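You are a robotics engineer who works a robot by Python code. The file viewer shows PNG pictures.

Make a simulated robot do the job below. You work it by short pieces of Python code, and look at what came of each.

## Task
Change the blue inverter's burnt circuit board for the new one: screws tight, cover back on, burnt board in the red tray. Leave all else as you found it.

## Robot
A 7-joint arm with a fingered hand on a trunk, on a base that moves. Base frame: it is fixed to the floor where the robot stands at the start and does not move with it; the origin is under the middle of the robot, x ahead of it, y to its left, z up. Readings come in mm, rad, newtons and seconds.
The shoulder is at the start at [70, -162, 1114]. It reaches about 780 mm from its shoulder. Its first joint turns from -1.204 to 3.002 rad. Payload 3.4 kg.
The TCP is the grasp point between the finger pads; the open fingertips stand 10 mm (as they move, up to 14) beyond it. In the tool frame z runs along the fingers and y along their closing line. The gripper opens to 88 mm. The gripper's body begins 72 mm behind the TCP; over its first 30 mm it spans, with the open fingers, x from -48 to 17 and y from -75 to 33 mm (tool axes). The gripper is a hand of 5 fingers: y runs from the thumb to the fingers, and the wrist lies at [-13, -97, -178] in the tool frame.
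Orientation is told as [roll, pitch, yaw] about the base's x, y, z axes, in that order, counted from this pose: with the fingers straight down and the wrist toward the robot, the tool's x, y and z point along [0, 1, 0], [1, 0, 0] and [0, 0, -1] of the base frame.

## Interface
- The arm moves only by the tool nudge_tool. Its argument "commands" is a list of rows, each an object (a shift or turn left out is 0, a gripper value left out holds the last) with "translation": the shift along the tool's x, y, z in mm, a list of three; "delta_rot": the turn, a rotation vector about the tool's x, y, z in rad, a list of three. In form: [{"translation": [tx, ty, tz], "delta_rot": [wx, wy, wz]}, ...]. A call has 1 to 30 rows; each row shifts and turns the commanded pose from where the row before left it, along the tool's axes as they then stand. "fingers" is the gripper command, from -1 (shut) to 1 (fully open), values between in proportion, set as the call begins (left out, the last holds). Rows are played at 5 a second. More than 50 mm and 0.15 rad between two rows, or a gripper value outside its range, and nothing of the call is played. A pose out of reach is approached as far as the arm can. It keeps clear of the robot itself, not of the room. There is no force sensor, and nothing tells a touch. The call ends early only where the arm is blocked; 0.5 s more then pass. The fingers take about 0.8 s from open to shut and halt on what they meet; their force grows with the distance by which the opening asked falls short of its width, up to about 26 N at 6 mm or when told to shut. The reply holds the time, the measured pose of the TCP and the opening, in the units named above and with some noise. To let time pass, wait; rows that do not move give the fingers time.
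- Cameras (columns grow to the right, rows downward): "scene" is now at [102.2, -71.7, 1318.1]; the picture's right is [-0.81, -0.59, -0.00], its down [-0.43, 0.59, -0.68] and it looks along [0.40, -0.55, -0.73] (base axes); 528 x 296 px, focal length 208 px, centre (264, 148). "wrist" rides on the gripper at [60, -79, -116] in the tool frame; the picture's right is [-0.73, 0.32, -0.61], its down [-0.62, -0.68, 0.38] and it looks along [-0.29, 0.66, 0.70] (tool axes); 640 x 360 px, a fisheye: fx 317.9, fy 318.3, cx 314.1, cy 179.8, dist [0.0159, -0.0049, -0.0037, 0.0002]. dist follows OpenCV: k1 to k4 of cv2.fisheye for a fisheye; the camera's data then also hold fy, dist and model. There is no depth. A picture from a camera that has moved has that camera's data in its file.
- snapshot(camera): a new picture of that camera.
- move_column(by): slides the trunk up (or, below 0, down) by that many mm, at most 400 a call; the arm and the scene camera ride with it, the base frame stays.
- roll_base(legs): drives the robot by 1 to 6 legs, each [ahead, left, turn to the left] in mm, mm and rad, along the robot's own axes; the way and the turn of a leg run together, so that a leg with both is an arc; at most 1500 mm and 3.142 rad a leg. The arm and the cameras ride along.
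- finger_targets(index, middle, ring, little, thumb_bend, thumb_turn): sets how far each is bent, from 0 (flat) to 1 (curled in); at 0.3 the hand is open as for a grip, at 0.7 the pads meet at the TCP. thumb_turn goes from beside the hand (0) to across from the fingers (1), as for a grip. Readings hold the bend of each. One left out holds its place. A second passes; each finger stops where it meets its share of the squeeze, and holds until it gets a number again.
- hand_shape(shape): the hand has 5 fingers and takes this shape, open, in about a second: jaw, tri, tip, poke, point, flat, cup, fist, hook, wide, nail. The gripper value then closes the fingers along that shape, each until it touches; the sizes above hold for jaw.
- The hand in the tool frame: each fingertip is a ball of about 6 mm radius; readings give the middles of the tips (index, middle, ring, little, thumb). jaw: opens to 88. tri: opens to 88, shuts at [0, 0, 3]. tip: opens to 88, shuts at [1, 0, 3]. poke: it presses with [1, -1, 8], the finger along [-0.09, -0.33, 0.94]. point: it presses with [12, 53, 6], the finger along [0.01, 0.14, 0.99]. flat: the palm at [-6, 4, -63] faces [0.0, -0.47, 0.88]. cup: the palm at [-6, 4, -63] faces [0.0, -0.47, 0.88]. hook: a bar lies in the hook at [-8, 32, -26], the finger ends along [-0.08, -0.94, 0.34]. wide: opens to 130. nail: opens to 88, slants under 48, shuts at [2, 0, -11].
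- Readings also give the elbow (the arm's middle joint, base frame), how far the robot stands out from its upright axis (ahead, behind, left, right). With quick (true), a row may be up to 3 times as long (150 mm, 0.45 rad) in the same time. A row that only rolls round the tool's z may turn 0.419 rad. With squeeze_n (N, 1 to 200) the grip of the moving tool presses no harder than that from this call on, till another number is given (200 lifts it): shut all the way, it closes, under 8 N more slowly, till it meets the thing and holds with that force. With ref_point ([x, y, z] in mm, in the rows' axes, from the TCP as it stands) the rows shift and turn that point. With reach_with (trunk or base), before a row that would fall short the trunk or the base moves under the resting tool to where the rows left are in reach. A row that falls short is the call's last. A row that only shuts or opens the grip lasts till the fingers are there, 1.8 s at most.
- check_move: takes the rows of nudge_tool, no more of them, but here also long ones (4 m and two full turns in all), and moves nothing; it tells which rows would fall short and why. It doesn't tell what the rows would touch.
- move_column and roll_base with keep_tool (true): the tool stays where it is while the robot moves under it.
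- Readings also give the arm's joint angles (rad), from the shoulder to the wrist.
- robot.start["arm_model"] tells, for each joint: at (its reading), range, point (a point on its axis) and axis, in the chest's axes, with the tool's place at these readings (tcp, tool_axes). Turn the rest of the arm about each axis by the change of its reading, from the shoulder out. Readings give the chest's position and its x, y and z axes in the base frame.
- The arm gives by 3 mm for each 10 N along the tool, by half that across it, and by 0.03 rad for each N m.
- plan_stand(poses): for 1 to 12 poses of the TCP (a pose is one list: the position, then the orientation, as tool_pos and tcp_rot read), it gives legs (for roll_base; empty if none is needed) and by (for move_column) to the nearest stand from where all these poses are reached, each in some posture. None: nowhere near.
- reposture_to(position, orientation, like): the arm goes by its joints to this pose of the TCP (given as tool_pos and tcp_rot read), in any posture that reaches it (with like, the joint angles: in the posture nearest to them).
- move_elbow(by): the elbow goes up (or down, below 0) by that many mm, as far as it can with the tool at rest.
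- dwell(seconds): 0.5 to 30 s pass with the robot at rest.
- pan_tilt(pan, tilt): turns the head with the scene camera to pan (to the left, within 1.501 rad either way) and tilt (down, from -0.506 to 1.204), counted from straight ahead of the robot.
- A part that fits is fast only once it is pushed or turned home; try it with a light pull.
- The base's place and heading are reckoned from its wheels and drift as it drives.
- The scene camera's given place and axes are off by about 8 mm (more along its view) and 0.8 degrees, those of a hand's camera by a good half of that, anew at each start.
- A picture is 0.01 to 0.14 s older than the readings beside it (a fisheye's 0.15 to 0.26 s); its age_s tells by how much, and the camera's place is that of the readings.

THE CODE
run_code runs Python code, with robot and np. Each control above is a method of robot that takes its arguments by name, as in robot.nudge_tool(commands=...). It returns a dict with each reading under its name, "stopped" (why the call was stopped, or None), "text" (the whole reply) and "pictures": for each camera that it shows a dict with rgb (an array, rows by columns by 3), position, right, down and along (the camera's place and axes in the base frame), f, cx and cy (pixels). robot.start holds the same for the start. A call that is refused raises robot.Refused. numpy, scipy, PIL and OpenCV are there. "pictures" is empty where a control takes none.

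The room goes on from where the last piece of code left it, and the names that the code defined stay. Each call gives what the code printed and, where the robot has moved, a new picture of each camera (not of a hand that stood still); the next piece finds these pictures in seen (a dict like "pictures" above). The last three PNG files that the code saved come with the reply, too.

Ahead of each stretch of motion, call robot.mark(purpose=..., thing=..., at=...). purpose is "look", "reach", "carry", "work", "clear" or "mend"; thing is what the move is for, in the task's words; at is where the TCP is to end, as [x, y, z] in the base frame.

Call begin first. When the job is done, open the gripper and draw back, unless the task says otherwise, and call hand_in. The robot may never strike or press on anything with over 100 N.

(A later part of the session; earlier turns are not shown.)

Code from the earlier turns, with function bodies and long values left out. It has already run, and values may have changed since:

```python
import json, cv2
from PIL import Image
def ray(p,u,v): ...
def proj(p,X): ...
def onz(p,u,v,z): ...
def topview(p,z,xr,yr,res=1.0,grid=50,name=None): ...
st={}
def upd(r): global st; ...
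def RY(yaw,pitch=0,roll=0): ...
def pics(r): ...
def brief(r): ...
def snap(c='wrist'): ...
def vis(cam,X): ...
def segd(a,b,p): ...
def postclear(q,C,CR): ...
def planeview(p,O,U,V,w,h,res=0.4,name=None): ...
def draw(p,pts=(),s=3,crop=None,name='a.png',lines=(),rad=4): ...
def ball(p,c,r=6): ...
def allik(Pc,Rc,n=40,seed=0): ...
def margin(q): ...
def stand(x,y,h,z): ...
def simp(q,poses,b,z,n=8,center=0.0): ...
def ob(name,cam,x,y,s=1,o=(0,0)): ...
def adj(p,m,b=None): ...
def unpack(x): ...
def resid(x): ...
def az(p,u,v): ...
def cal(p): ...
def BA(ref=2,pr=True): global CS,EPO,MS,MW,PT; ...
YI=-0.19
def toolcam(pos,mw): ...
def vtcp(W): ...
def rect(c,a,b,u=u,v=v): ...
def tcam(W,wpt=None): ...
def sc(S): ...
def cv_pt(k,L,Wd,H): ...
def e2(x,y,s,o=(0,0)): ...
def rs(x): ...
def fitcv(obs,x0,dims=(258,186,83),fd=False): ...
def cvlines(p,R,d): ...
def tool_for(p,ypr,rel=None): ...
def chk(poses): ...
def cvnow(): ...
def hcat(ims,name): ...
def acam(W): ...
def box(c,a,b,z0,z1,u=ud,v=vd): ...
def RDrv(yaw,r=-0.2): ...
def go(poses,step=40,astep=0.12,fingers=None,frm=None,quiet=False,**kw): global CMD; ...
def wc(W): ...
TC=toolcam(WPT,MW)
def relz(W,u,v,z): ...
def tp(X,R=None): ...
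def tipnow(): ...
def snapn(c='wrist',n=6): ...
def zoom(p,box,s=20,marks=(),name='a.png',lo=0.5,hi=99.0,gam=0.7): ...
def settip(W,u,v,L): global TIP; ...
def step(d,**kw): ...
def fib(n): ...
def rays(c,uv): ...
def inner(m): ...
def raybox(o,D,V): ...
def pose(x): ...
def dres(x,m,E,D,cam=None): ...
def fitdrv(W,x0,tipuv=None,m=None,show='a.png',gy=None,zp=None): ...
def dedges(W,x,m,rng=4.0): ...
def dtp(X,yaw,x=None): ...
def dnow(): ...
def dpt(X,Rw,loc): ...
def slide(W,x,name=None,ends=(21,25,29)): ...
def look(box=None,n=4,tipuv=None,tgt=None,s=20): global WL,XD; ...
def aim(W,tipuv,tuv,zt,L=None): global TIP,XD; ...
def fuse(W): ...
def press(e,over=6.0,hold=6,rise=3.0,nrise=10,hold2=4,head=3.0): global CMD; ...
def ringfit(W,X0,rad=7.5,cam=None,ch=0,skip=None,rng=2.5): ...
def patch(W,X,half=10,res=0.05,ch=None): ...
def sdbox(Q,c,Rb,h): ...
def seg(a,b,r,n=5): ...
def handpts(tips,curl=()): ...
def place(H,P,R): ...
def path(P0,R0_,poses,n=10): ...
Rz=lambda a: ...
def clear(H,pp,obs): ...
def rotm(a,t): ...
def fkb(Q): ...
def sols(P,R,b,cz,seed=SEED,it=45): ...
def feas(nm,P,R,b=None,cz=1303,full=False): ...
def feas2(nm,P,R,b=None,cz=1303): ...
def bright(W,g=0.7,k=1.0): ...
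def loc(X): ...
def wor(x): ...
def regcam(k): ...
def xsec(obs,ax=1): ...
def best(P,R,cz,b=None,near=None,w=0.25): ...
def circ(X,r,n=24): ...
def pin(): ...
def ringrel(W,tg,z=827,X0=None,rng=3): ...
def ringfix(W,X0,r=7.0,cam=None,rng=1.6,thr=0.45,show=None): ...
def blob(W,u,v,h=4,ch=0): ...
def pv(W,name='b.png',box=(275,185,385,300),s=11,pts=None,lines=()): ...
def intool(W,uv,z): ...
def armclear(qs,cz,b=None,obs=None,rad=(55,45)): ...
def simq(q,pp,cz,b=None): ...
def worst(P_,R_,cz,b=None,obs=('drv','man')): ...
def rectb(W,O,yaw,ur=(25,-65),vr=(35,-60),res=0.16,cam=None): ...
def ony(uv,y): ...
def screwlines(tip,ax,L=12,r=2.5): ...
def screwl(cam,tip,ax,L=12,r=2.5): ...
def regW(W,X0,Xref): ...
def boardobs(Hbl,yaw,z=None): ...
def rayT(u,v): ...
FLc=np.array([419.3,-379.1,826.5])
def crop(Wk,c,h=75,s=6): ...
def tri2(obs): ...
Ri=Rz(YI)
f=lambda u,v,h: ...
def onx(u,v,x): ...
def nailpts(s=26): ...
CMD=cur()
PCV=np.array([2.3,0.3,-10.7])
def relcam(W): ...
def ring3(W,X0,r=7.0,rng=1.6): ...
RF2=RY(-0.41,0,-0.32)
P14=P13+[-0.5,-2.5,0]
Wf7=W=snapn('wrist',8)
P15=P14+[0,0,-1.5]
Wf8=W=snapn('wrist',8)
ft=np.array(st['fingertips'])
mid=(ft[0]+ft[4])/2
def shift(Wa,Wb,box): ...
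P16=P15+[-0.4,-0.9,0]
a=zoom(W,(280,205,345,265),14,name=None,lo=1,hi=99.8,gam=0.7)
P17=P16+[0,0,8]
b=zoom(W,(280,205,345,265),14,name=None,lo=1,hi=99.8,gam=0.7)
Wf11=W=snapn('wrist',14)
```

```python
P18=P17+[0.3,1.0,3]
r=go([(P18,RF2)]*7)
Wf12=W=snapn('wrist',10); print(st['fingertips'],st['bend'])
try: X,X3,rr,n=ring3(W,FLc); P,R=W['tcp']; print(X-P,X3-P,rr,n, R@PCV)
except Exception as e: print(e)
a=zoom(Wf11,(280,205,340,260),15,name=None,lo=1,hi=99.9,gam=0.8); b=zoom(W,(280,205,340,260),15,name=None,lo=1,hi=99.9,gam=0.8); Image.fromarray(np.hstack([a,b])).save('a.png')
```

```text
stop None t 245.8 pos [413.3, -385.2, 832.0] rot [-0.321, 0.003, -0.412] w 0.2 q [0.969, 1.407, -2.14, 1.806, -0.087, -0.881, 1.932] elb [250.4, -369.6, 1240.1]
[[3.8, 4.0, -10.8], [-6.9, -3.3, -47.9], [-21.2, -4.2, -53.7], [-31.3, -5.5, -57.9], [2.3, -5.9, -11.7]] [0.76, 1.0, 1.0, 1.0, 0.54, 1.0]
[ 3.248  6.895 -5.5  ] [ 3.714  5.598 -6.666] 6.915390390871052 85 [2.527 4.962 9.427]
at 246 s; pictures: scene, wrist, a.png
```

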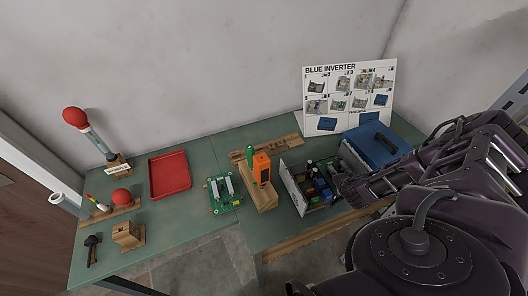

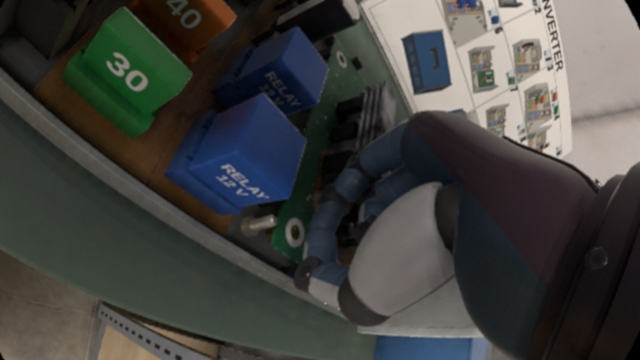

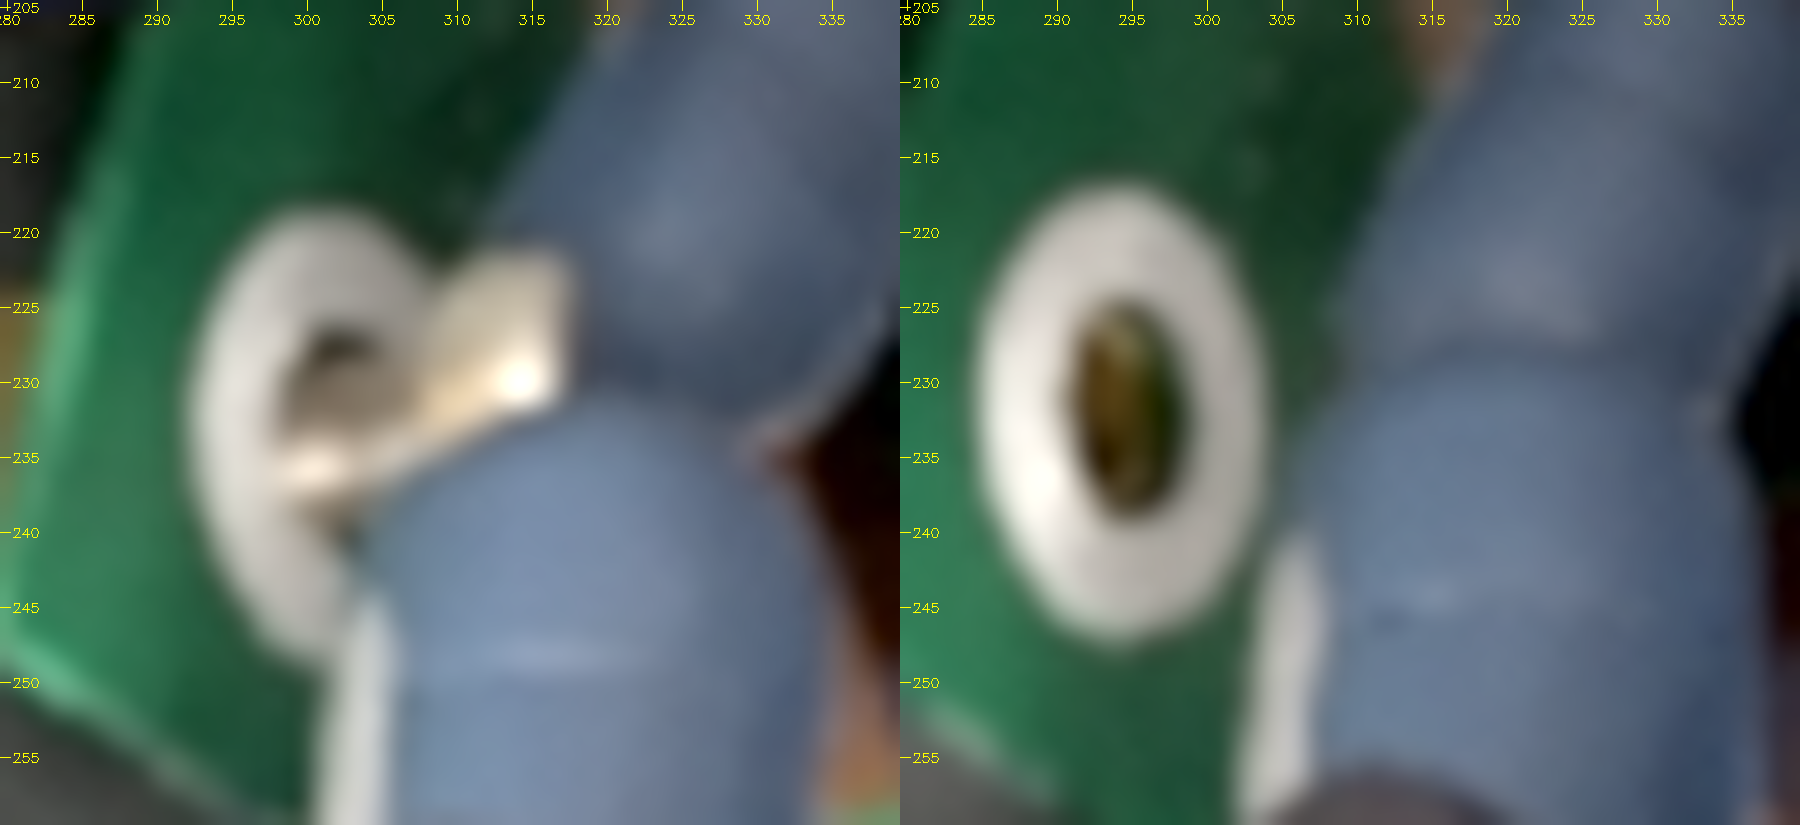

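```python
Wf13=W=snapn('wrist',14)
zoom(W,(205,185,315,280),13,name='a.png',lo=1,hi=99.9,gam=0.6);
print(st['time_s'])
```

```text
245.8
at 246 s; pictures: a.png
```

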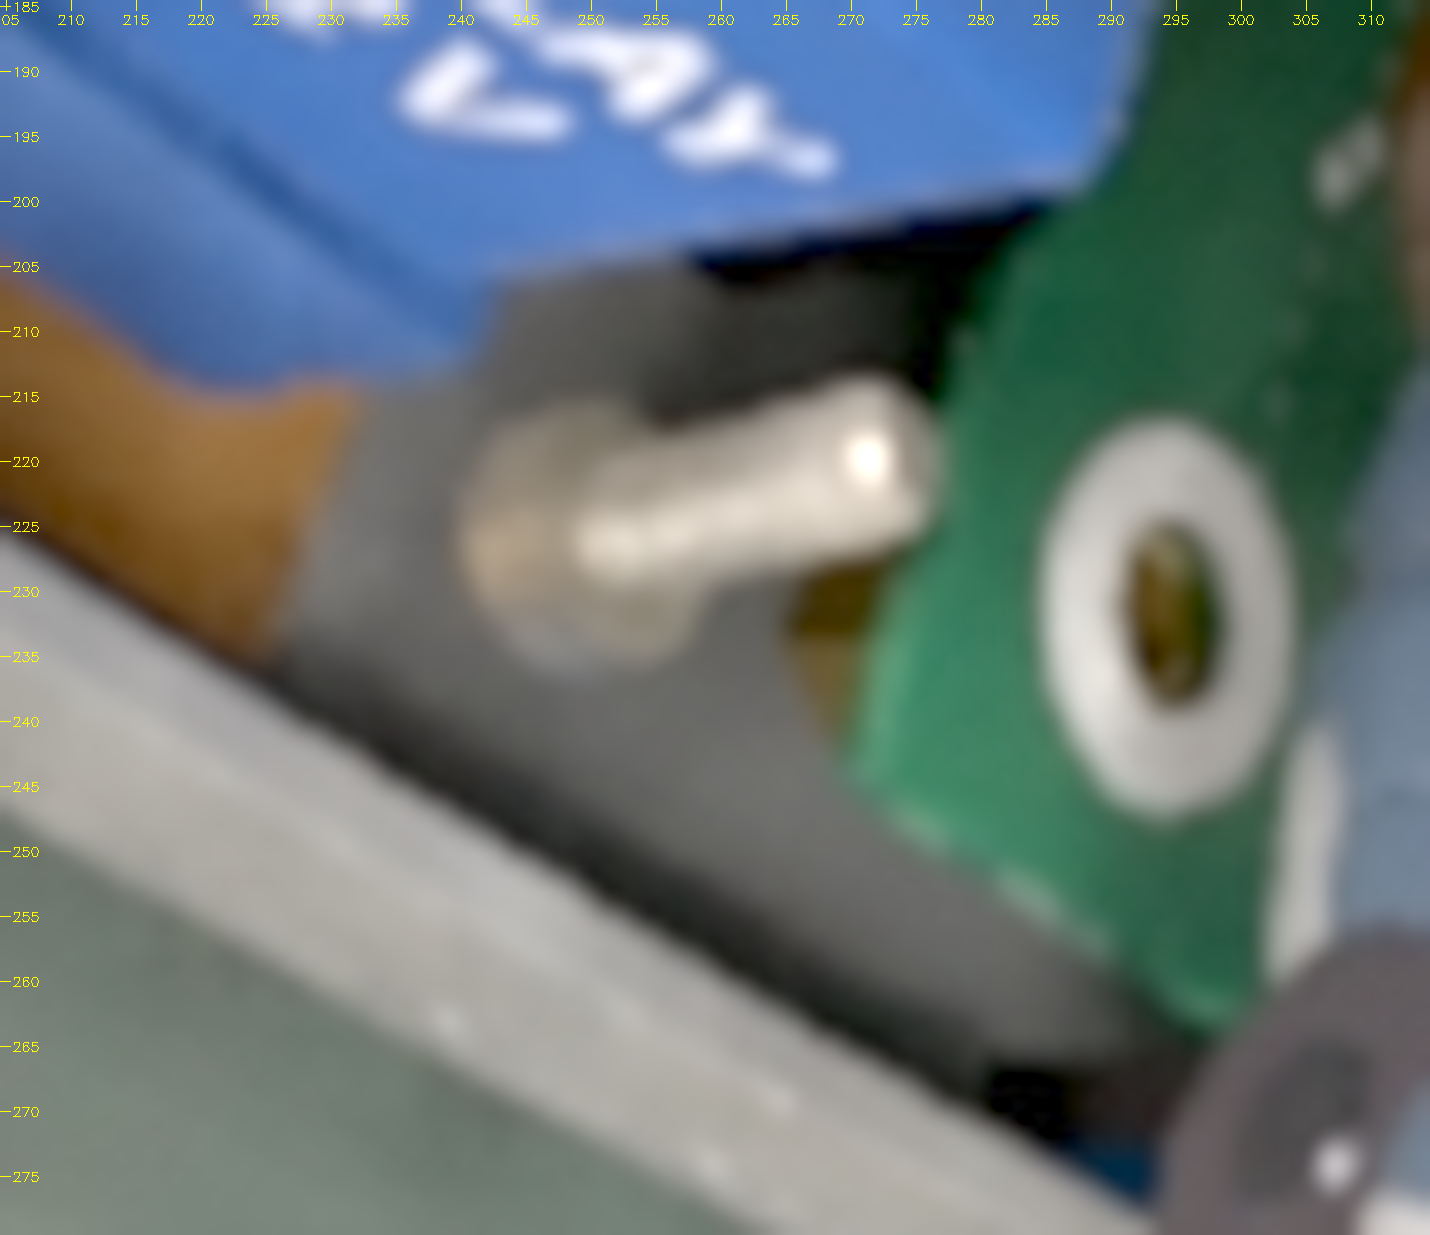

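```python
robot.mark(purpose='clear',thing='front-left screw',at=[415,-372,900])
Pu=np.array([417,-372,900.]); Ru=RY(-0.6,0,-0.15)
r=go([(CMD[0]+[-2,0,30],RF2,15),(Pu,Ru,20),(Pu,Ru),(Pu,Ru),(Pu,Ru)],fingers=0,squeeze_n=200)
Wf14=W=snapn('wrist',10)
c=proj(wc(W),FLc+Ri@[0,20,-8]).round().astype(int); print(c)
zoom(W,(c[0]-55,c[1]-45,c[0]+55,c[1]+45),13,name='a.png',lo=1,hi=99.9,gam=0.6);
```

```text
stop None t 247.8 pos [415.7, -371.6, 902.5] rot [-0.15, 0.004, -0.599] w 44.2 q [1.072, 1.637, -2.019, 2.044, 0.134, -0.878, 1.836] elb [194.4, -376.4, 1283.4]
[206 246]
at 248 s; pictures: scene, wrist, a.png
```

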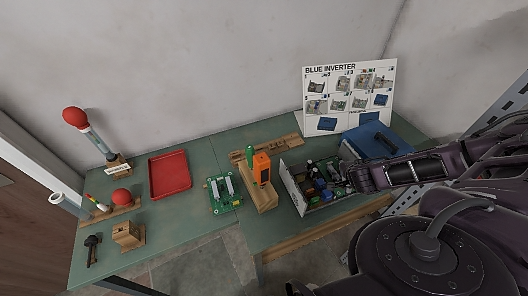

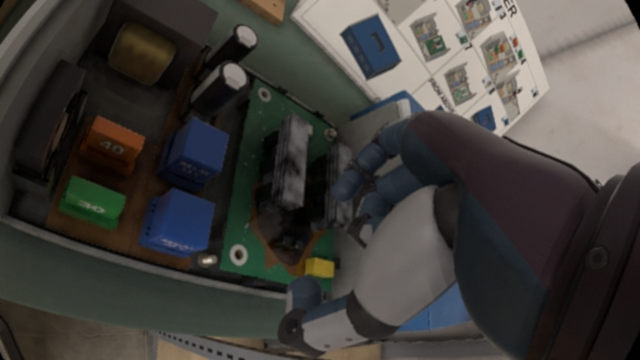

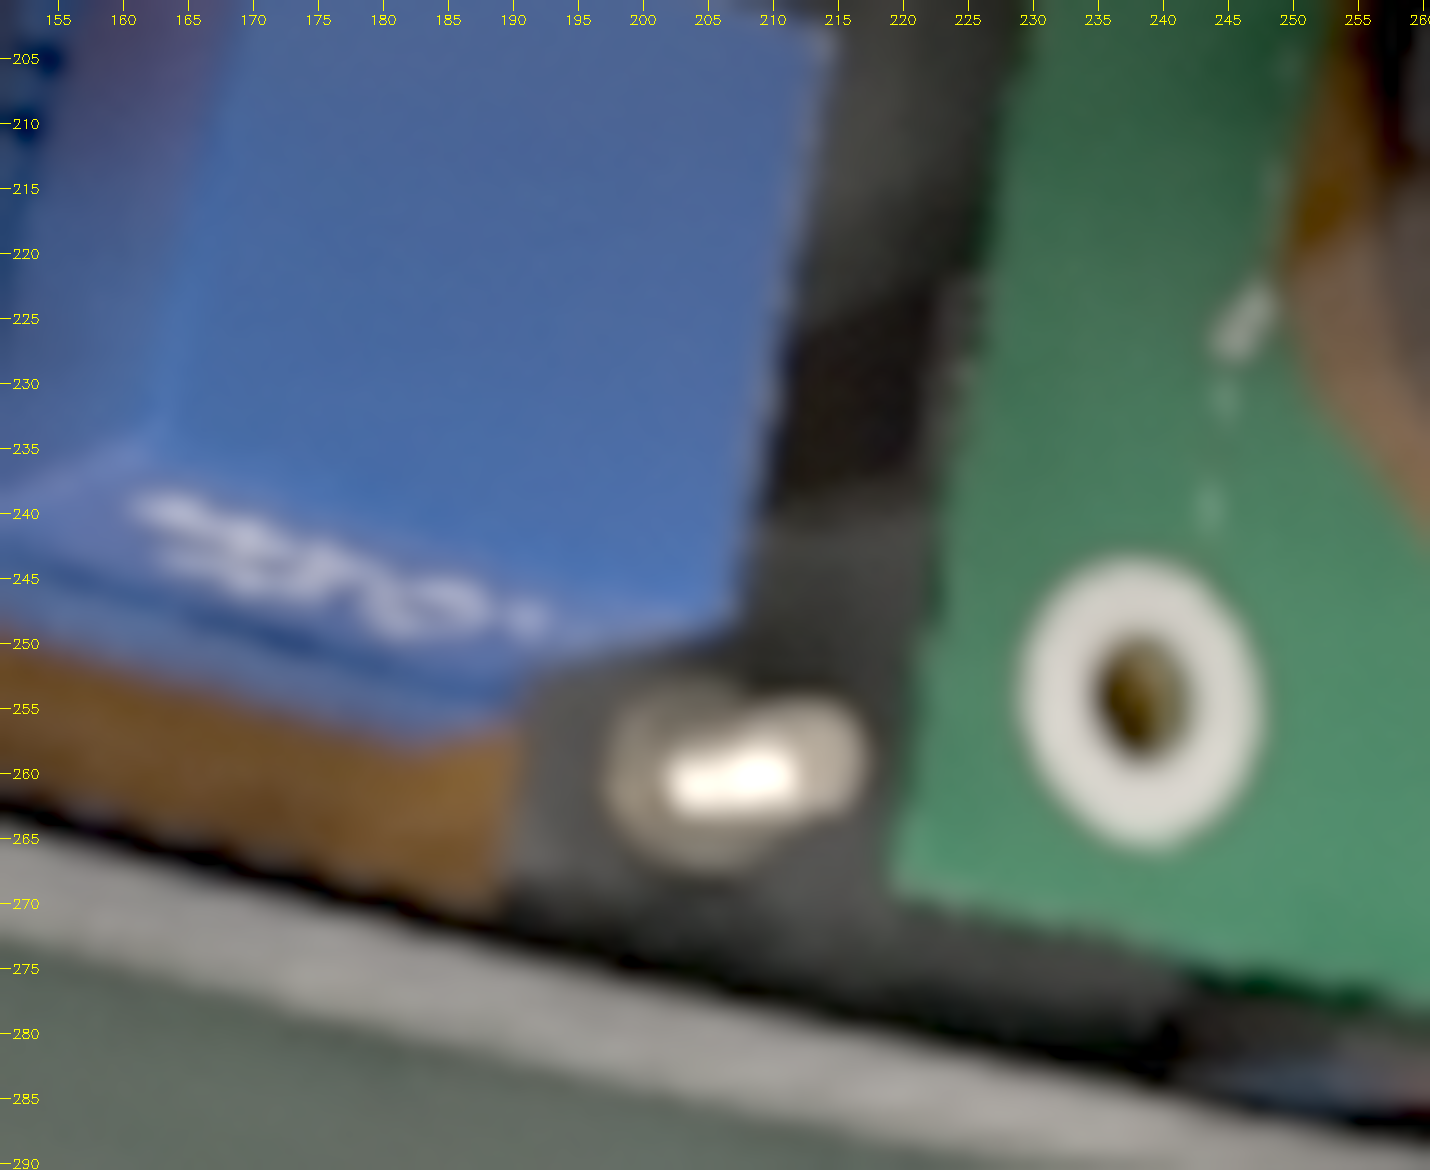

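```python
def anch(W,X0):
    """camera shifted so that the ring at X0 is seen where it is"""
    c=wc(W); X=ringfix(W,X0,7.0,cam=c)[0]; c=dict(c); c['position']=c['position']+(np.array(X0)-X); return c
FLc=np.array([419.3,-378.5,826.5]); cA,cB=anch(Wf13,FLc),anch(Wf14,FLc)
def tric(obs):
    A=np.zeros((3,3)); b=np.zeros(3)
    for c,uv in obs:
        o,d=ray(c,*uv); d=d/np.linalg.norm(d); M=np.eye(3)-np.outer(d,d); A+=M; b+=M@o
    Q=np.linalg.solve(A,b); return Q,[np.round(proj(c,Q)-uv,1).tolist() for c,uv in obs]
for nm,a,b in (('tip',(273.3,220),(213.7,258.7)),('head underside',(252.5,225.3),(205.2,260.3)),('relay top near right',(288,198.5),(207,249)),('relay board corner',(232.5,214),(191,256.5)),('board corner',(270,244),(219,269))):
    Q,e=tric([(cA,a),(cB,b)]); print(nm,Q.round(1),(Ri.T@(Q-FLc)).round(1),e)
# lip top edges: lines along v; find u,h from both views
def line_uh(c,uvs):
    out=[]
    for uv in uvs:
        o,d=ray(c,*uv); o=Ri.T@(o-FLc); d=Ri.T@d; out.append((o[[0,2]],d[[0,2]]/np.linalg.norm(d[[0,2]])))
    return out
for nm,a,b in (('lip inner',[(225,236.5),(260,259)],[(170,267.5),(220,280)]),('lip outer',[(210,249),(250,272)],[(170,278),(205,287)])):
    L=line_uh(cA,a)+line_uh(cB,b); A=sum(np.eye(2)-np.outer(d,d) for o,d in L); bb=sum((np.eye(2)-np.outer(d,d))@o for o,d in L); print(nm,np.linalg.solve(A,bb),[ (o.round(1),d.round(3)) for o,d in L[::2]])
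Image.fromarray(cv2.resize(bright(Wf14,0.55)['rgb'][40:330,0:400],None,fx=4,fy=4,interpolation=cv2.INTER_CUBIC)).save('a.png')
```

```text
tip [ 415.6 -353.7  837. ] [-8.3 23.7 10.5] [[1.0, 2.6], [-1.0, -1.5]]
head underside [ 415.4 -355.1  823.3] [-8.3 22.2 -3.2] [[0.5, 1.2], [-0.5, -0.7]]
relay top near right [ 418.1 -340.8  854.8] [-8.3 36.8 28.3] [[0.5, 1.2], [-0.5, -0.7]]
relay board corner [ 417.9 -347.   819.2] [-7.3 30.7 -7.3] [[0.8, 1.7], [-0.8, -1.0]]
board corner [ 409.5 -363.1  827. ] [-12.5  13.3   0.5] [[0.1, 0.4], [-0.1, -0.2]]
lip inner [-18.446  -4.561] [(array([-56.3,  95.4]), array([ 0.356, -0.935])), (array([-43.5, 179.7]), array([ 0.136, -0.991]))]
lip outer [-24.134 -10.367] [(array([-56.3,  95.4]), array([ 0.292, -0.956])), (array([-43.5, 179.7]), array([ 0.103, -0.995]))]
at 248 s; pictures: a.png
```

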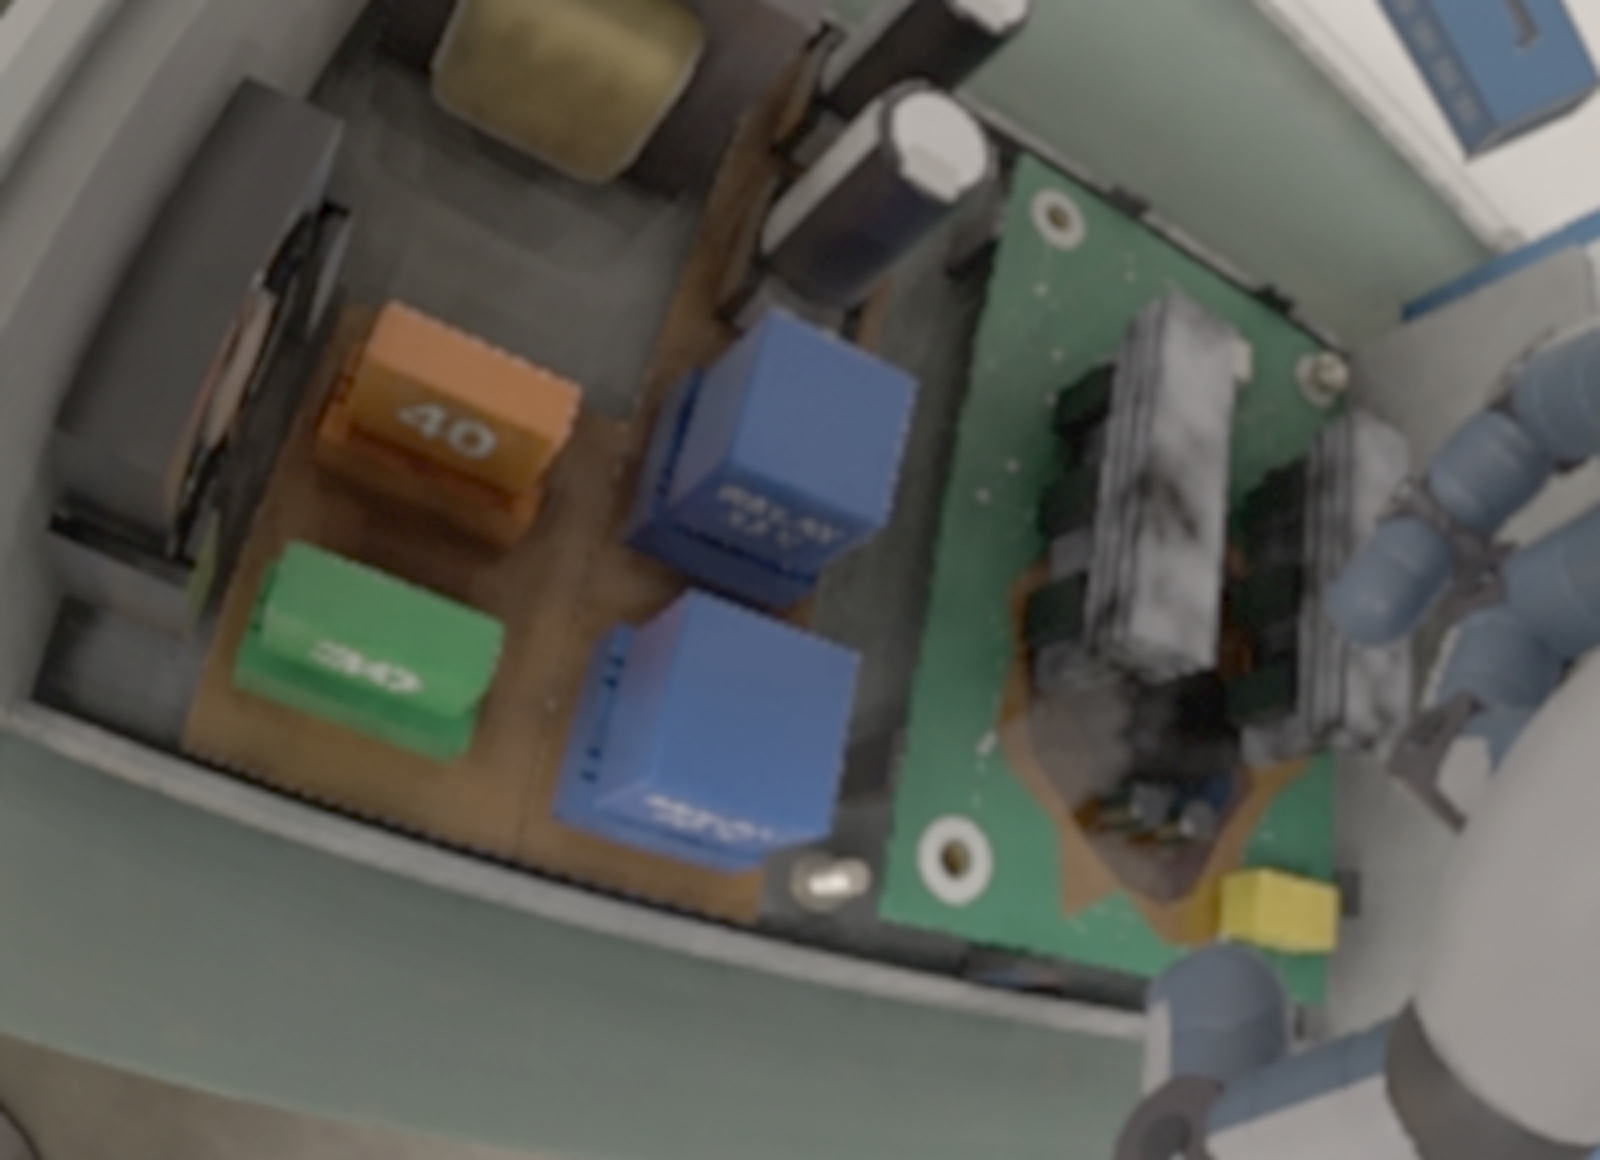

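```python
S=snapn('scene',8)
Image.fromarray(cv2.resize(S['rgb'],None,fx=3,fy=3,interpolation=cv2.INTER_CUBIC)).save('c.png')
```

```text
at 248 s; pictures: c.png
```

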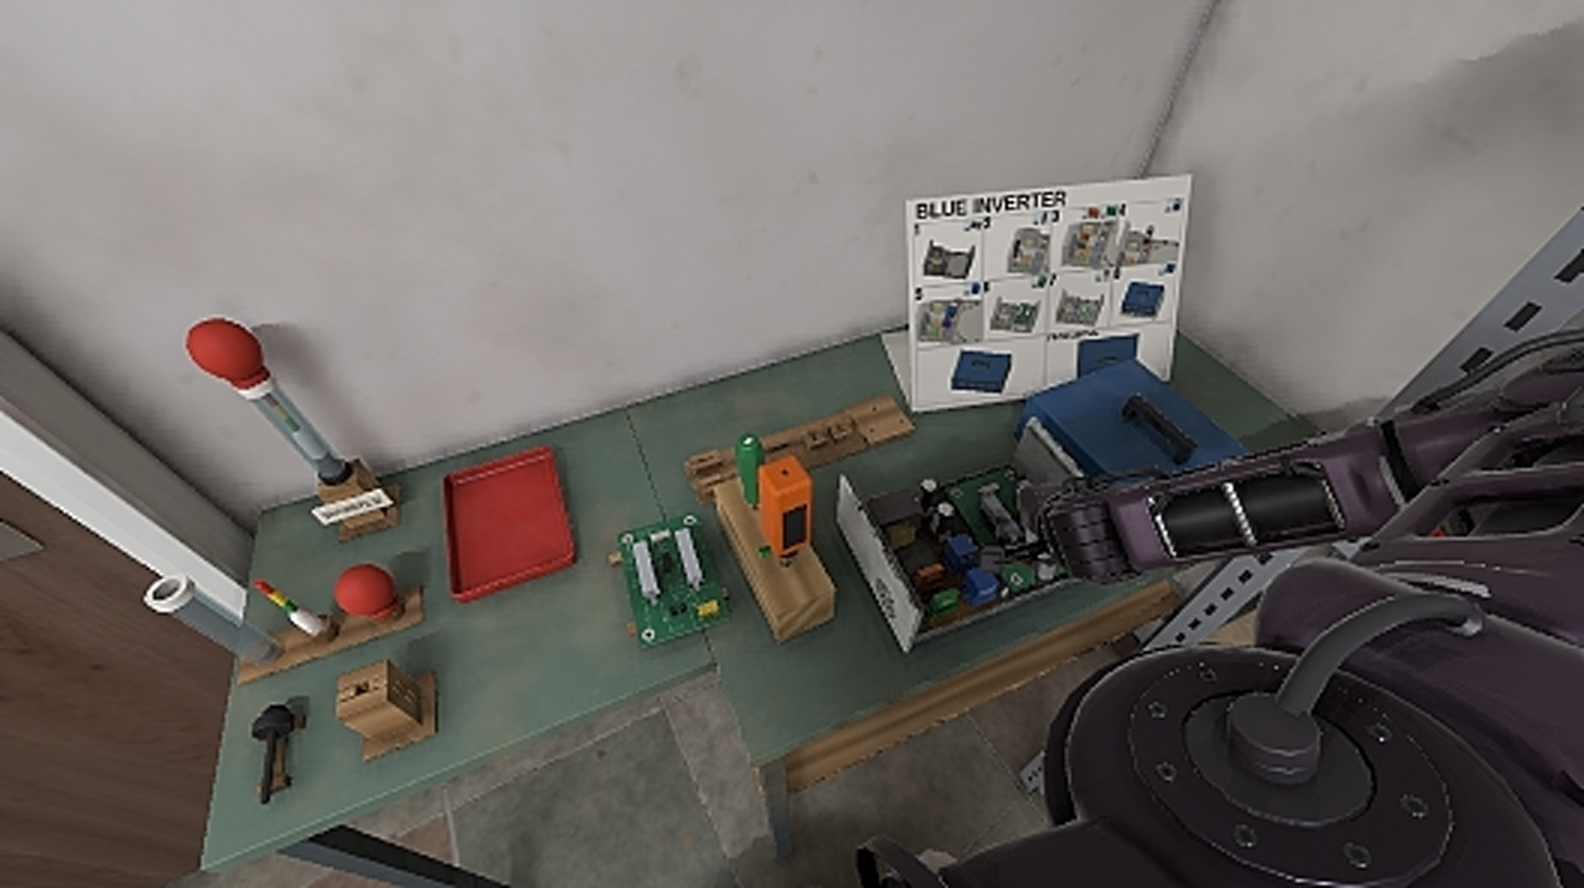

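```python
cs=sc(S); topview(cs,800,(250,1050),(-600,650),res=0.75,name='a.png');
for nm,uv,z in (('right bench front-left',(757/3,767/3),800),('notch',(716/3,668/3),800),('left bench front-left',(205/3,867/3),800),('leg foot',(780/3,862/3),0),('tray FL',(456/3,601/3),817),('tray FR',(577/3,561/3),817),('tray BR',(551/3,449/3),817),('tray BL',(446/3,477/3),817)):
    print(nm,onz(cs,*uv,z).round())
```

```text
right bench front-left [407. -20. 800.]
notch [519. -31. 800.]
left bench front-left [603. 455. 800.]
leg foot [424. -37.   0.]
tray FL [745. 194. 817.]
tray FR [721.  55. 817.]
tray BR [917.  26. 817.]
tray BL [944. 163. 817.]
at 248 s; pictures: a.png
```

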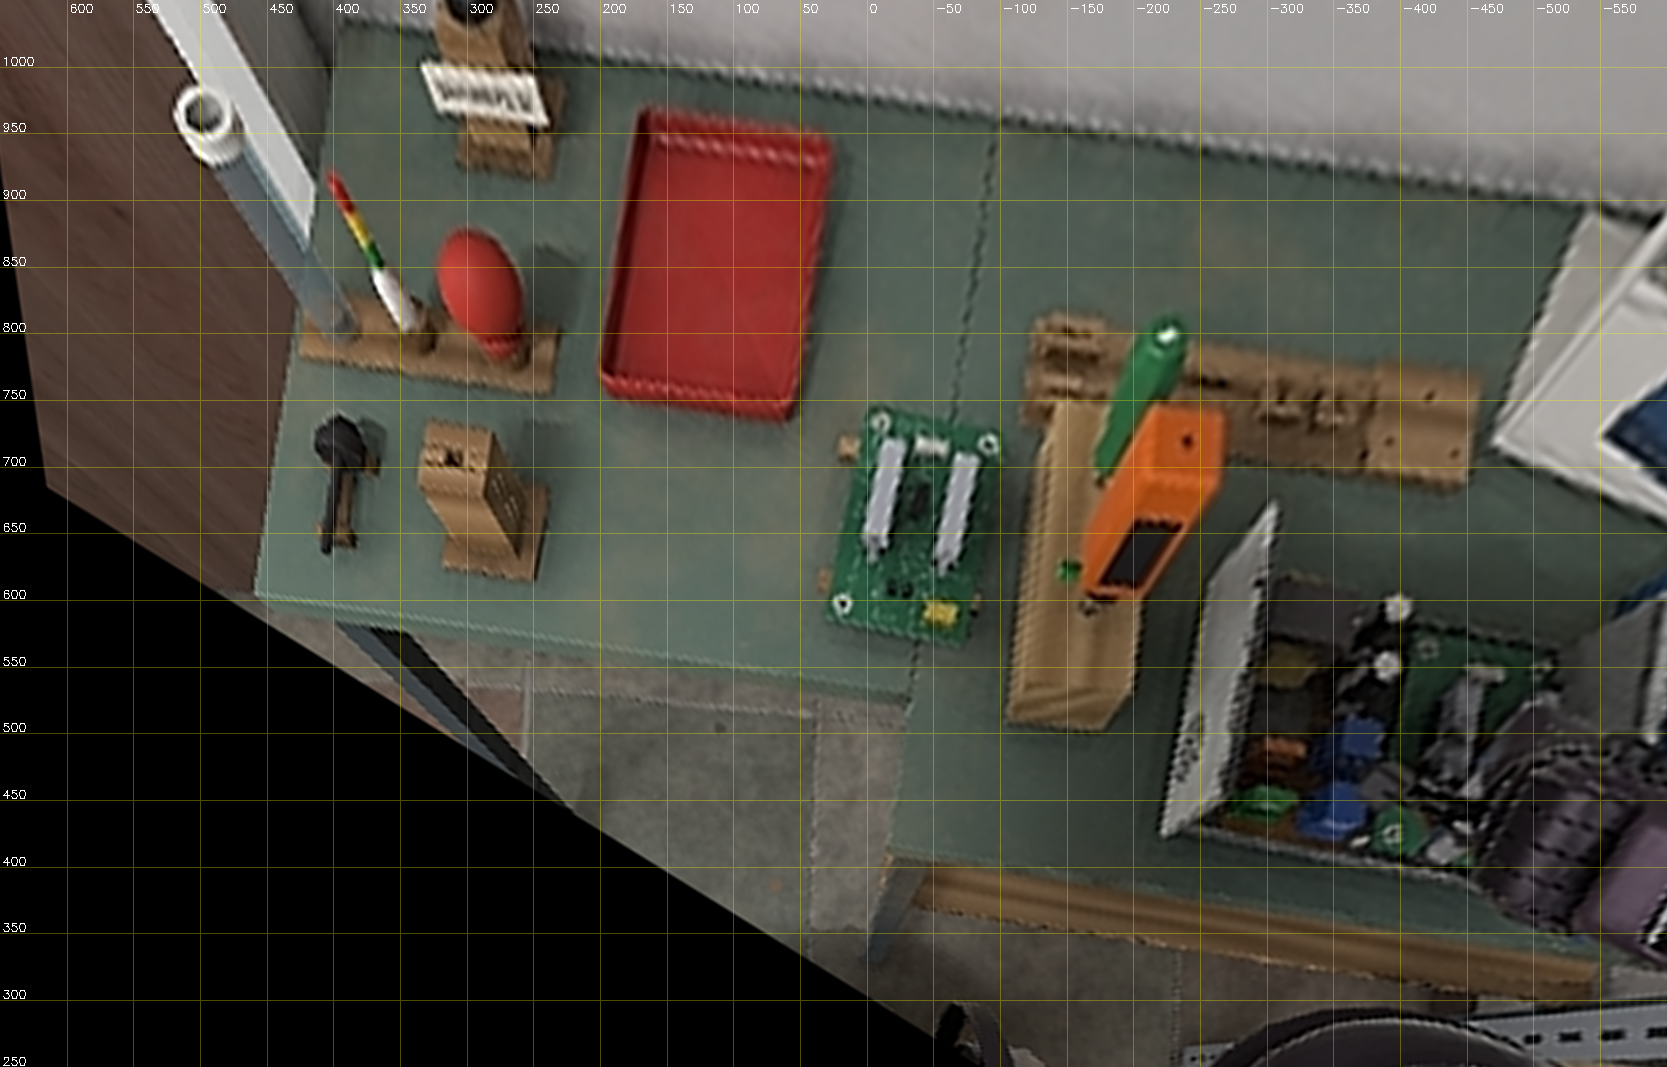

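```python
TRc=np.array([833,110,803.]); YT=-0.16
keys={'grip':((477,-431.5,852),RY(-1.76,0,0.25)),'tray':((833,110,829),RY(-1.73,0,0.25)),'tray0':((833,110,829),RY(-1.73,0,0)),'BRtray':((893,58,815),RY(-0.19,0,-0.1)),'BRnew':((708,-91,822),RY(-0.19,0,-0.1)),
 'FLstand':((415,-355,828),RY(-0.6,0,0)),'FLins':((592,3,818),RY(-0.15,0.12,-0.85)),'newgrip':((649,-38,839),RY(-1.76,0,0.25)),'bench':((650,100,795),RY(-0.3,0,0.1))}
for b in ((126.6,88.7,0.004),(200,200,0.2),(190,170,0.4)):
    print('stand',b)
    for k,(P,R) in keys.items():
        out=[]
        for cz in (1120,1200,1300):
            q,Wj,m=best(P,R,cz,b=b)
            out.append('   --   ' if q is None else f'{m:.2f} J4 {q[3]:.1f} J7 {q[6]:.1f}')
        print('  ',k,out)
```

```text
stand (126.6, 88.7, 0.004)
   grip ['0.31 J4 2.0 J7 2.7', '0.19 J4 1.8 J7 2.6', '0.31 J4 1.5 J7 2.7']
   tray ['   --   ', '   --   ', '   --   ']
   tray0 ['   --   ', '   --   ', '   --   ']
   BRtray ['   --   ', '   --   ', '   --   ']
   BRnew ['0.42 J4 1.6 J7 1.5', '0.48 J4 1.5 J7 1.6', '0.62 J4 1.1 J7 1.5']
   FLstand ['0.25 J4 2.3 J7 2.6', '0.41 J4 2.1 J7 2.5', '0.70 J4 1.8 J7 2.3']
   FLins ['0.00 J4 1.7 J7 1.6', '   --   ', '0.08 J4 1.0 J7 0.4']
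   newgrip ['   --   ', '   --   ', '   --   ']
   bench ['0.31 J4 1.7 J7 2.2', '0.33 J4 1.5 J7 2.2', '0.45 J4 1.1 J7 2.1']
stand (200, 200, 0.2)
   grip ['0.51 J4 1.7 J7 2.5', '0.49 J4 1.6 J7 2.4', '0.48 J4 1.3 J7 1.7']
   tray ['0.02 J4 1.0 J7 2.8', '0.07 J4 0.7 J7 2.7', '   --   ']
   tray0 ['   --   ', '   --   ', '   --   ']
   BRtray ['0.53 J4 1.1 J7 1.2', '0.63 J4 0.9 J7 1.2', '   --   ']
   BRnew ['0.42 J4 2.0 J7 1.3', '0.55 J4 1.8 J7 1.6', '0.63 J4 1.5 J7 1.4']
   FLstand ['0.32 J4 1.9 J7 2.7', '0.26 J4 1.7 J7 2.7', '0.09 J4 1.4 J7 0.3']
   FLins ['   --   ', '0.10 J4 2.1 J7 -0.3', '0.22 J4 1.7 J7 0.1']
   newgrip ['   --   ', '   --   ', '0.07 J4 1.7 J7 1.5']
   bench ['0.12 J4 2.3 J7 2.4', '0.18 J4 2.1 J7 2.4', '0.41 J4 1.7 J7 0.6']
stand (190, 170, 0.4)
   grip ['0.37 J4 1.8 J7 2.6', '0.34 J4 1.6 J7 2.7', '0.12 J4 1.3 J7 1.9']
   tray ['0.02 J4 1.1 J7 2.8', '0.08 J4 0.8 J7 2.8', '   --   ']
   tray0 ['   --   ', '   --   ', '   --   ']
   BRtray ['0.50 J4 1.2 J7 1.3', '0.62 J4 1.0 J7 1.3', '0.20 J4 0.2 J7 0.9']
   BRnew ['0.44 J4 2.1 J7 2.0', '0.53 J4 1.9 J7 1.7', '0.64 J4 1.6 J7 1.8']
   FLstand ['0.12 J4 1.9 J7 2.7', '0.15 J4 1.8 J7 2.1', '0.01 J4 1.5 J7 0.7']
   FLins ['   --   ', '0.08 J4 2.1 J7 -0.2', '0.19 J4 1.7 J7 0.2']
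   newgrip ['   --   ', '   --   ', '   --   ']
   bench ['0.07 J4 2.3 J7 2.4', '0.13 J4 2.1 J7 2.6', '0.40 J4 1.8 J7 0.7']
at 248 s; pictures: none, as the robot has not moved
```

```python
def margin(P,R,cz,b):
    Q,W_,m=sols(P,R,b,cz); k=(Q[:,5]<0)&(Q[:,2]<0.6)
    if not k.any(): return None
    i=np.where(k)[0][m[k].argmax()]; return m[i],Q[i]
places={'chassis':(477,-431.5,852),'new':(649,-38,839),'tray':(833,110,829)}
for b in ((126.6,88.7,0.004),(210,230,0.2)):
  print('stand',b)
  for yaw,pitch,roll in ((-1.76,0,0.4),(-1.76,0,0.6),(-1.76,-0.12,0.4),(1.38,0,0),(1.38,0,-0.3),(1.38,-0.12,-0.3)):
    out=[]
    for k,P in places.items():
        ms=[(margin(P,RY(yaw,pitch,roll),cz,b),cz) for cz in (1150,1250,1350,1440)]; ms=[(m[0],cz,m[1]) for m,cz in ms if m]
        out.append(f'{k}: --' if not ms else '%s: %.2f cz %d %s'%(k,*max(ms,key=lambda t:t[0])[:2],max(ms,key=lambda t:t[0])[2].round(1).tolist()))
    print('  ',yaw,pitch,roll); [print('        ',o) for o in out]
```

```text
stand (126.6, 88.7, 0.004)
   -1.76 0 0.4
         chassis: 0.77 cz 1440 [0.1, 0.4, 0.3, 0.9, -0.4, -0.6, 1.9]
         new: 0.11 cz 1350 [0.4, -0.3, 0.0, 0.8, -1.1, -1.3, 2.3]
         tray: --
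   -1.76 0 0.6
         chassis: 0.73 cz 1440 [0.0, 0.3, 0.4, 0.8, -0.7, -0.4, 2.2]
         new: 0.15 cz 1350 [0.4, -0.2, -0.1, 0.9, -1.1, -1.2, 2.5]
         tray: --
   -1.76 -0.12 0.4
         chassis: 0.76 cz 1440 [0.1, 0.4, 0.3, 0.8, -0.7, -0.7, 2.1]
         new: 0.08 cz 1350 [0.5, -0.3, 0.0, 0.6, -1.2, -1.3, 2.4]
         tray: --
   1.38 0 0
         chassis: --
         new: 0.69 cz 1250 [1.2, 0.7, -1.8, 1.2, 2.1, -0.7, -1.3]
         tray: --
   1.38 0 -0.3
         chassis: 0.23 cz 1150 [1.8, 1.6, -2.3, 1.1, 2.6, -1.2, -2.3]
         new: 0.98 cz 1350 [0.8, 0.6, -1.5, 1.1, 1.9, -0.4, -1.5]
         tray: --
   1.38 -0.12 -0.3
         chassis: 0.09 cz 1150 [1.2, 1.5, -1.8, 0.9, 2.8, -1.3, -2.4]
         new: 0.97 cz 1250 [1.0, 0.8, -1.5, 1.4, 1.8, -0.4, -1.3]
         tray: --
stand (210, 230, 0.2)
   -1.76 0 0.4
         chassis: 0.68 cz 1350 [-0.5, 0.7, 0.6, 0.9, 0.3, -0.5, 1.6]
         new: 0.40 cz 1440 [0.1, 0.0, 0.3, 1.0, -0.9, -1.0, 2.2]
         tray: 0.12 cz 1250 [0.8, -0.3, 0.5, 0.8, -1.3, -1.3, 2.1]
   -1.76 0 0.6
         chassis: 0.83 cz 1250 [0.1, 1.6, -1.6, 1.3, -0.4, -0.6, -2.1]
         new: 0.41 cz 1440 [0.0, 0.1, 0.1, 1.0, -1.0, -0.9, 2.6]
         tray: 0.16 cz 1250 [0.6, -0.2, 0.3, 0.9, -1.2, -1.3, 2.2]
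   -1.76 -0.12 0.4
         chassis: 0.68 cz 1350 [-0.5, 0.7, 0.5, 0.9, -0.0, -0.5, 1.9]
         new: 0.38 cz 1440 [0.1, -0.0, 0.3, 0.9, -1.1, -1.0, 2.4]
         tray: 0.10 cz 1250 [0.8, -0.3, 0.6, 0.6, -1.5, -1.3, 2.2]
   1.38 0 0
         chassis: --
         new: 0.63 cz 1250 [0.7, 1.3, -1.3, 1.5, 2.2, -0.8, -1.6]
         tray: 0.43 cz 1150 [1.4, 0.7, -1.7, 0.9, 2.3, -1.0, -1.4]
   1.38 0 -0.3
         chassis: --
         new: 0.85 cz 1350 [0.0, 1.0, -0.6, 1.3, 2.0, -0.6, -1.9]
         tray: 0.81 cz 1150 [1.3, 0.9, -1.7, 1.3, 2.0, -0.6, -1.2]
   1.38 -0.12 -0.3
         chassis: --
         new: 0.70 cz 1250 [-0.3, 1.1, -0.1, 1.6, 2.0, -0.7, -1.7]
         tray: 0.79 cz 1150 [1.2, 0.9, -1.5, 1.3, 2.1, -0.6, -1.3]
at 248 s; pictures: none, as the robot has not moved
```

```python
keys={'grip':((477,-431.5,852),RY(-1.76,0,0)),'tray':((830,110,829),RY(1.42,0,0)),'BRtray':((770,160,815),RY(0.4,0,0)),
 'FLstand':((415,-355,832),RY(-0.9,0,0)),'bench':((650,100,795),RY(0.0,0,-0.12)),'FLins':((592,3,818),RY(0.4,0.12,-0.75)),'BRins':((712,-100,818),RY(0.2,0.12,-0.75)),'newgrip':((649,-38,839),RY(-1.76,0,0.4)),'nest':((477,-431.5,852),RY(-1.76,0,0.4))}
for b in ((180,160,0.1),(200,200,0.0),(200,200,0.25),(220,240,0.0)):
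    print('stand',b)
    for k,(P,R) in keys.items():
        out=[]
        for cz in (1150,1225,1300,1400):
            m=margin(P,R,cz,b); out.append('  -- ' if m is None else f'{m[0]:.2f} ')
        print('  ',f'{k:8s}',*out)
```

```text
stand (180, 160, 0.1)
   grip     0.56  0.55  0.57  0.73 
   tray       --    --    --    -- 
   BRtray   0.67  0.75  0.73    -- 
   FLstand  0.41  0.54  0.33  0.66 
   bench    0.20  0.25  0.37  0.62 
   FLins    0.10  0.28  0.44  0.57 
   BRins    0.20  0.34  0.51  0.67 
   newgrip  0.00  0.01  0.09  0.24 
   nest     0.48  0.31  0.50  0.80 
stand (200, 200, 0.0)
   grip     0.56  0.42  0.59  0.43 
   tray       --    --    --    -- 
   BRtray   0.67  0.76  0.74    -- 
   FLstand  0.54  0.64  0.44  0.80 
   bench    0.21  0.25  0.40  0.66 
   FLins    0.13  0.30  0.48  0.64 
   BRins    0.20  0.35  0.54  0.68 
   newgrip  0.00  0.03  0.11  0.27 
   nest     0.55  0.42  0.61  0.73 
stand (200, 200, 0.25)
   grip     0.62  0.74  0.71  0.37 
   tray     0.45  0.39    --    -- 
   BRtray   0.62  0.74  0.87  0.62 
   FLstand  0.44  0.36  0.15  0.49 
   bench    0.14  0.19  0.40  0.67 
   FLins    0.06  0.30  0.50  0.65 
   BRins    0.15  0.37  0.56  0.77 
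   newgrip  0.00  0.03  0.12  0.29 
   nest     0.55  0.65  0.47  0.64 
stand (220, 240, 0.0)
   grip     0.65  0.55  0.69    -- 
   tray     0.33    --    --    -- 
   BRtray   0.67  0.76  0.89  0.39 
   FLstand  0.57  0.53  0.40  0.83 
   bench    0.19  0.25  0.42  0.70 
   FLins    0.10  0.34  0.55  0.71 
   BRins    0.22  0.39  0.58  0.78 
   newgrip    --  0.04  0.15  0.31 
   nest     0.68  0.46  0.70  0.21
at 248 s; pictures: none, as the robot has not moved
```

```python
RG=RY(YI-np.pi/2,0,0); PG=FLc+Ri@[69,-38,29]; print(PG)
poses=[(PG*[1,1,0]+[-25,25,930],RY(-1.15,0,-0.05)),(PG*[1,1,0]+[0,3,925],RG)]
chk(poses+[(PG,RG),(PG+[0,0,230],RG)])
robot.mark(purpose='reach',thing='burnt circuit board',at=PG.round().tolist())
r=upd(robot.hand_shape(shape='tri')); print(st['fingertips'],st['bend'])
r=go(poses+[poses[-1]]*3,fingers=80/44-1,astep=0.14)
print(st['fingertips'],st['bend'])
Wg1=W=snapn('wrist',8); cam=anch(W,FLc); print(cam['position']-wc(W)['position'])
cb=dict(cam); cb['rgb']=bright(W,0.55)['rgb']
f=lambda u,v,h:FLc+Ri@[u,v,h]
rect=lambda u0,u1,v0,v1,h:[f(u0,v0,h),f(u1,v0,h),f(u1,v1,h),f(u0,v1,h),f(u0,v0,h)]
draw(cb,[],4,(100,60,460,360),'a.png',[rect(34,102,-22,-6,34.5),rect(34,102,-74,-58,34.5),rect(-12,148,-93,12,0),circ(FLc,7),circ(f(136,0,0),7),circ(f(136,-81,0),7)]);
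```

```text
[ 479.882 -428.847  855.5  ]
would fall short: row 11, 12 (row 11: joint 3, 6 at its end (1 is at the shoulder); short by 37.0 mm and 0.0 rad; another posture of the arm reaches the last pose; with reach_with the robot looks for a place from which the rows are in reach)
fingertips at the last pose, as now bent (base frame): [[474.0, -456.0, 1095.0], [473.0, -424.0, 1124.0], [460.0, -419.0, 1131.0], [451.0, -416.0, 1136.0], [485.0, -400.0, 1095.0]]
[[6.4, 47.5, 2.7], [-6.3, 46.7, 3.9], [-21.3, -6.1, -47.3], [-29.2, -6.9, -50.8], [1.2, -49.8, 1.7]] [0.32, 0.33, 0.95, 0.96, 0.36, 0.98]
stop None t 251.3 pos [477.3, -424.7, 924.3] rot [-0.003, -0.001, -1.762] w 78.6 q [1.173, 1.367, -1.813, 1.642, 0.859, -1.354, 2.339] elb [276.3, -370.0, 1259.2]
[[7.1, 45.4, 2.8], [-6.9, 46.4, 3.0], [-20.9, -5.8, -45.8], [-31.8, -7.1, -52.6], [0.0, -47.1, 2.3]] [0.34, 0.34, 0.95, 0.96, 0.35, 0.98]
[0.965 1.865 0.   ]
at 251 s; pictures: scene, wrist, a.png
```

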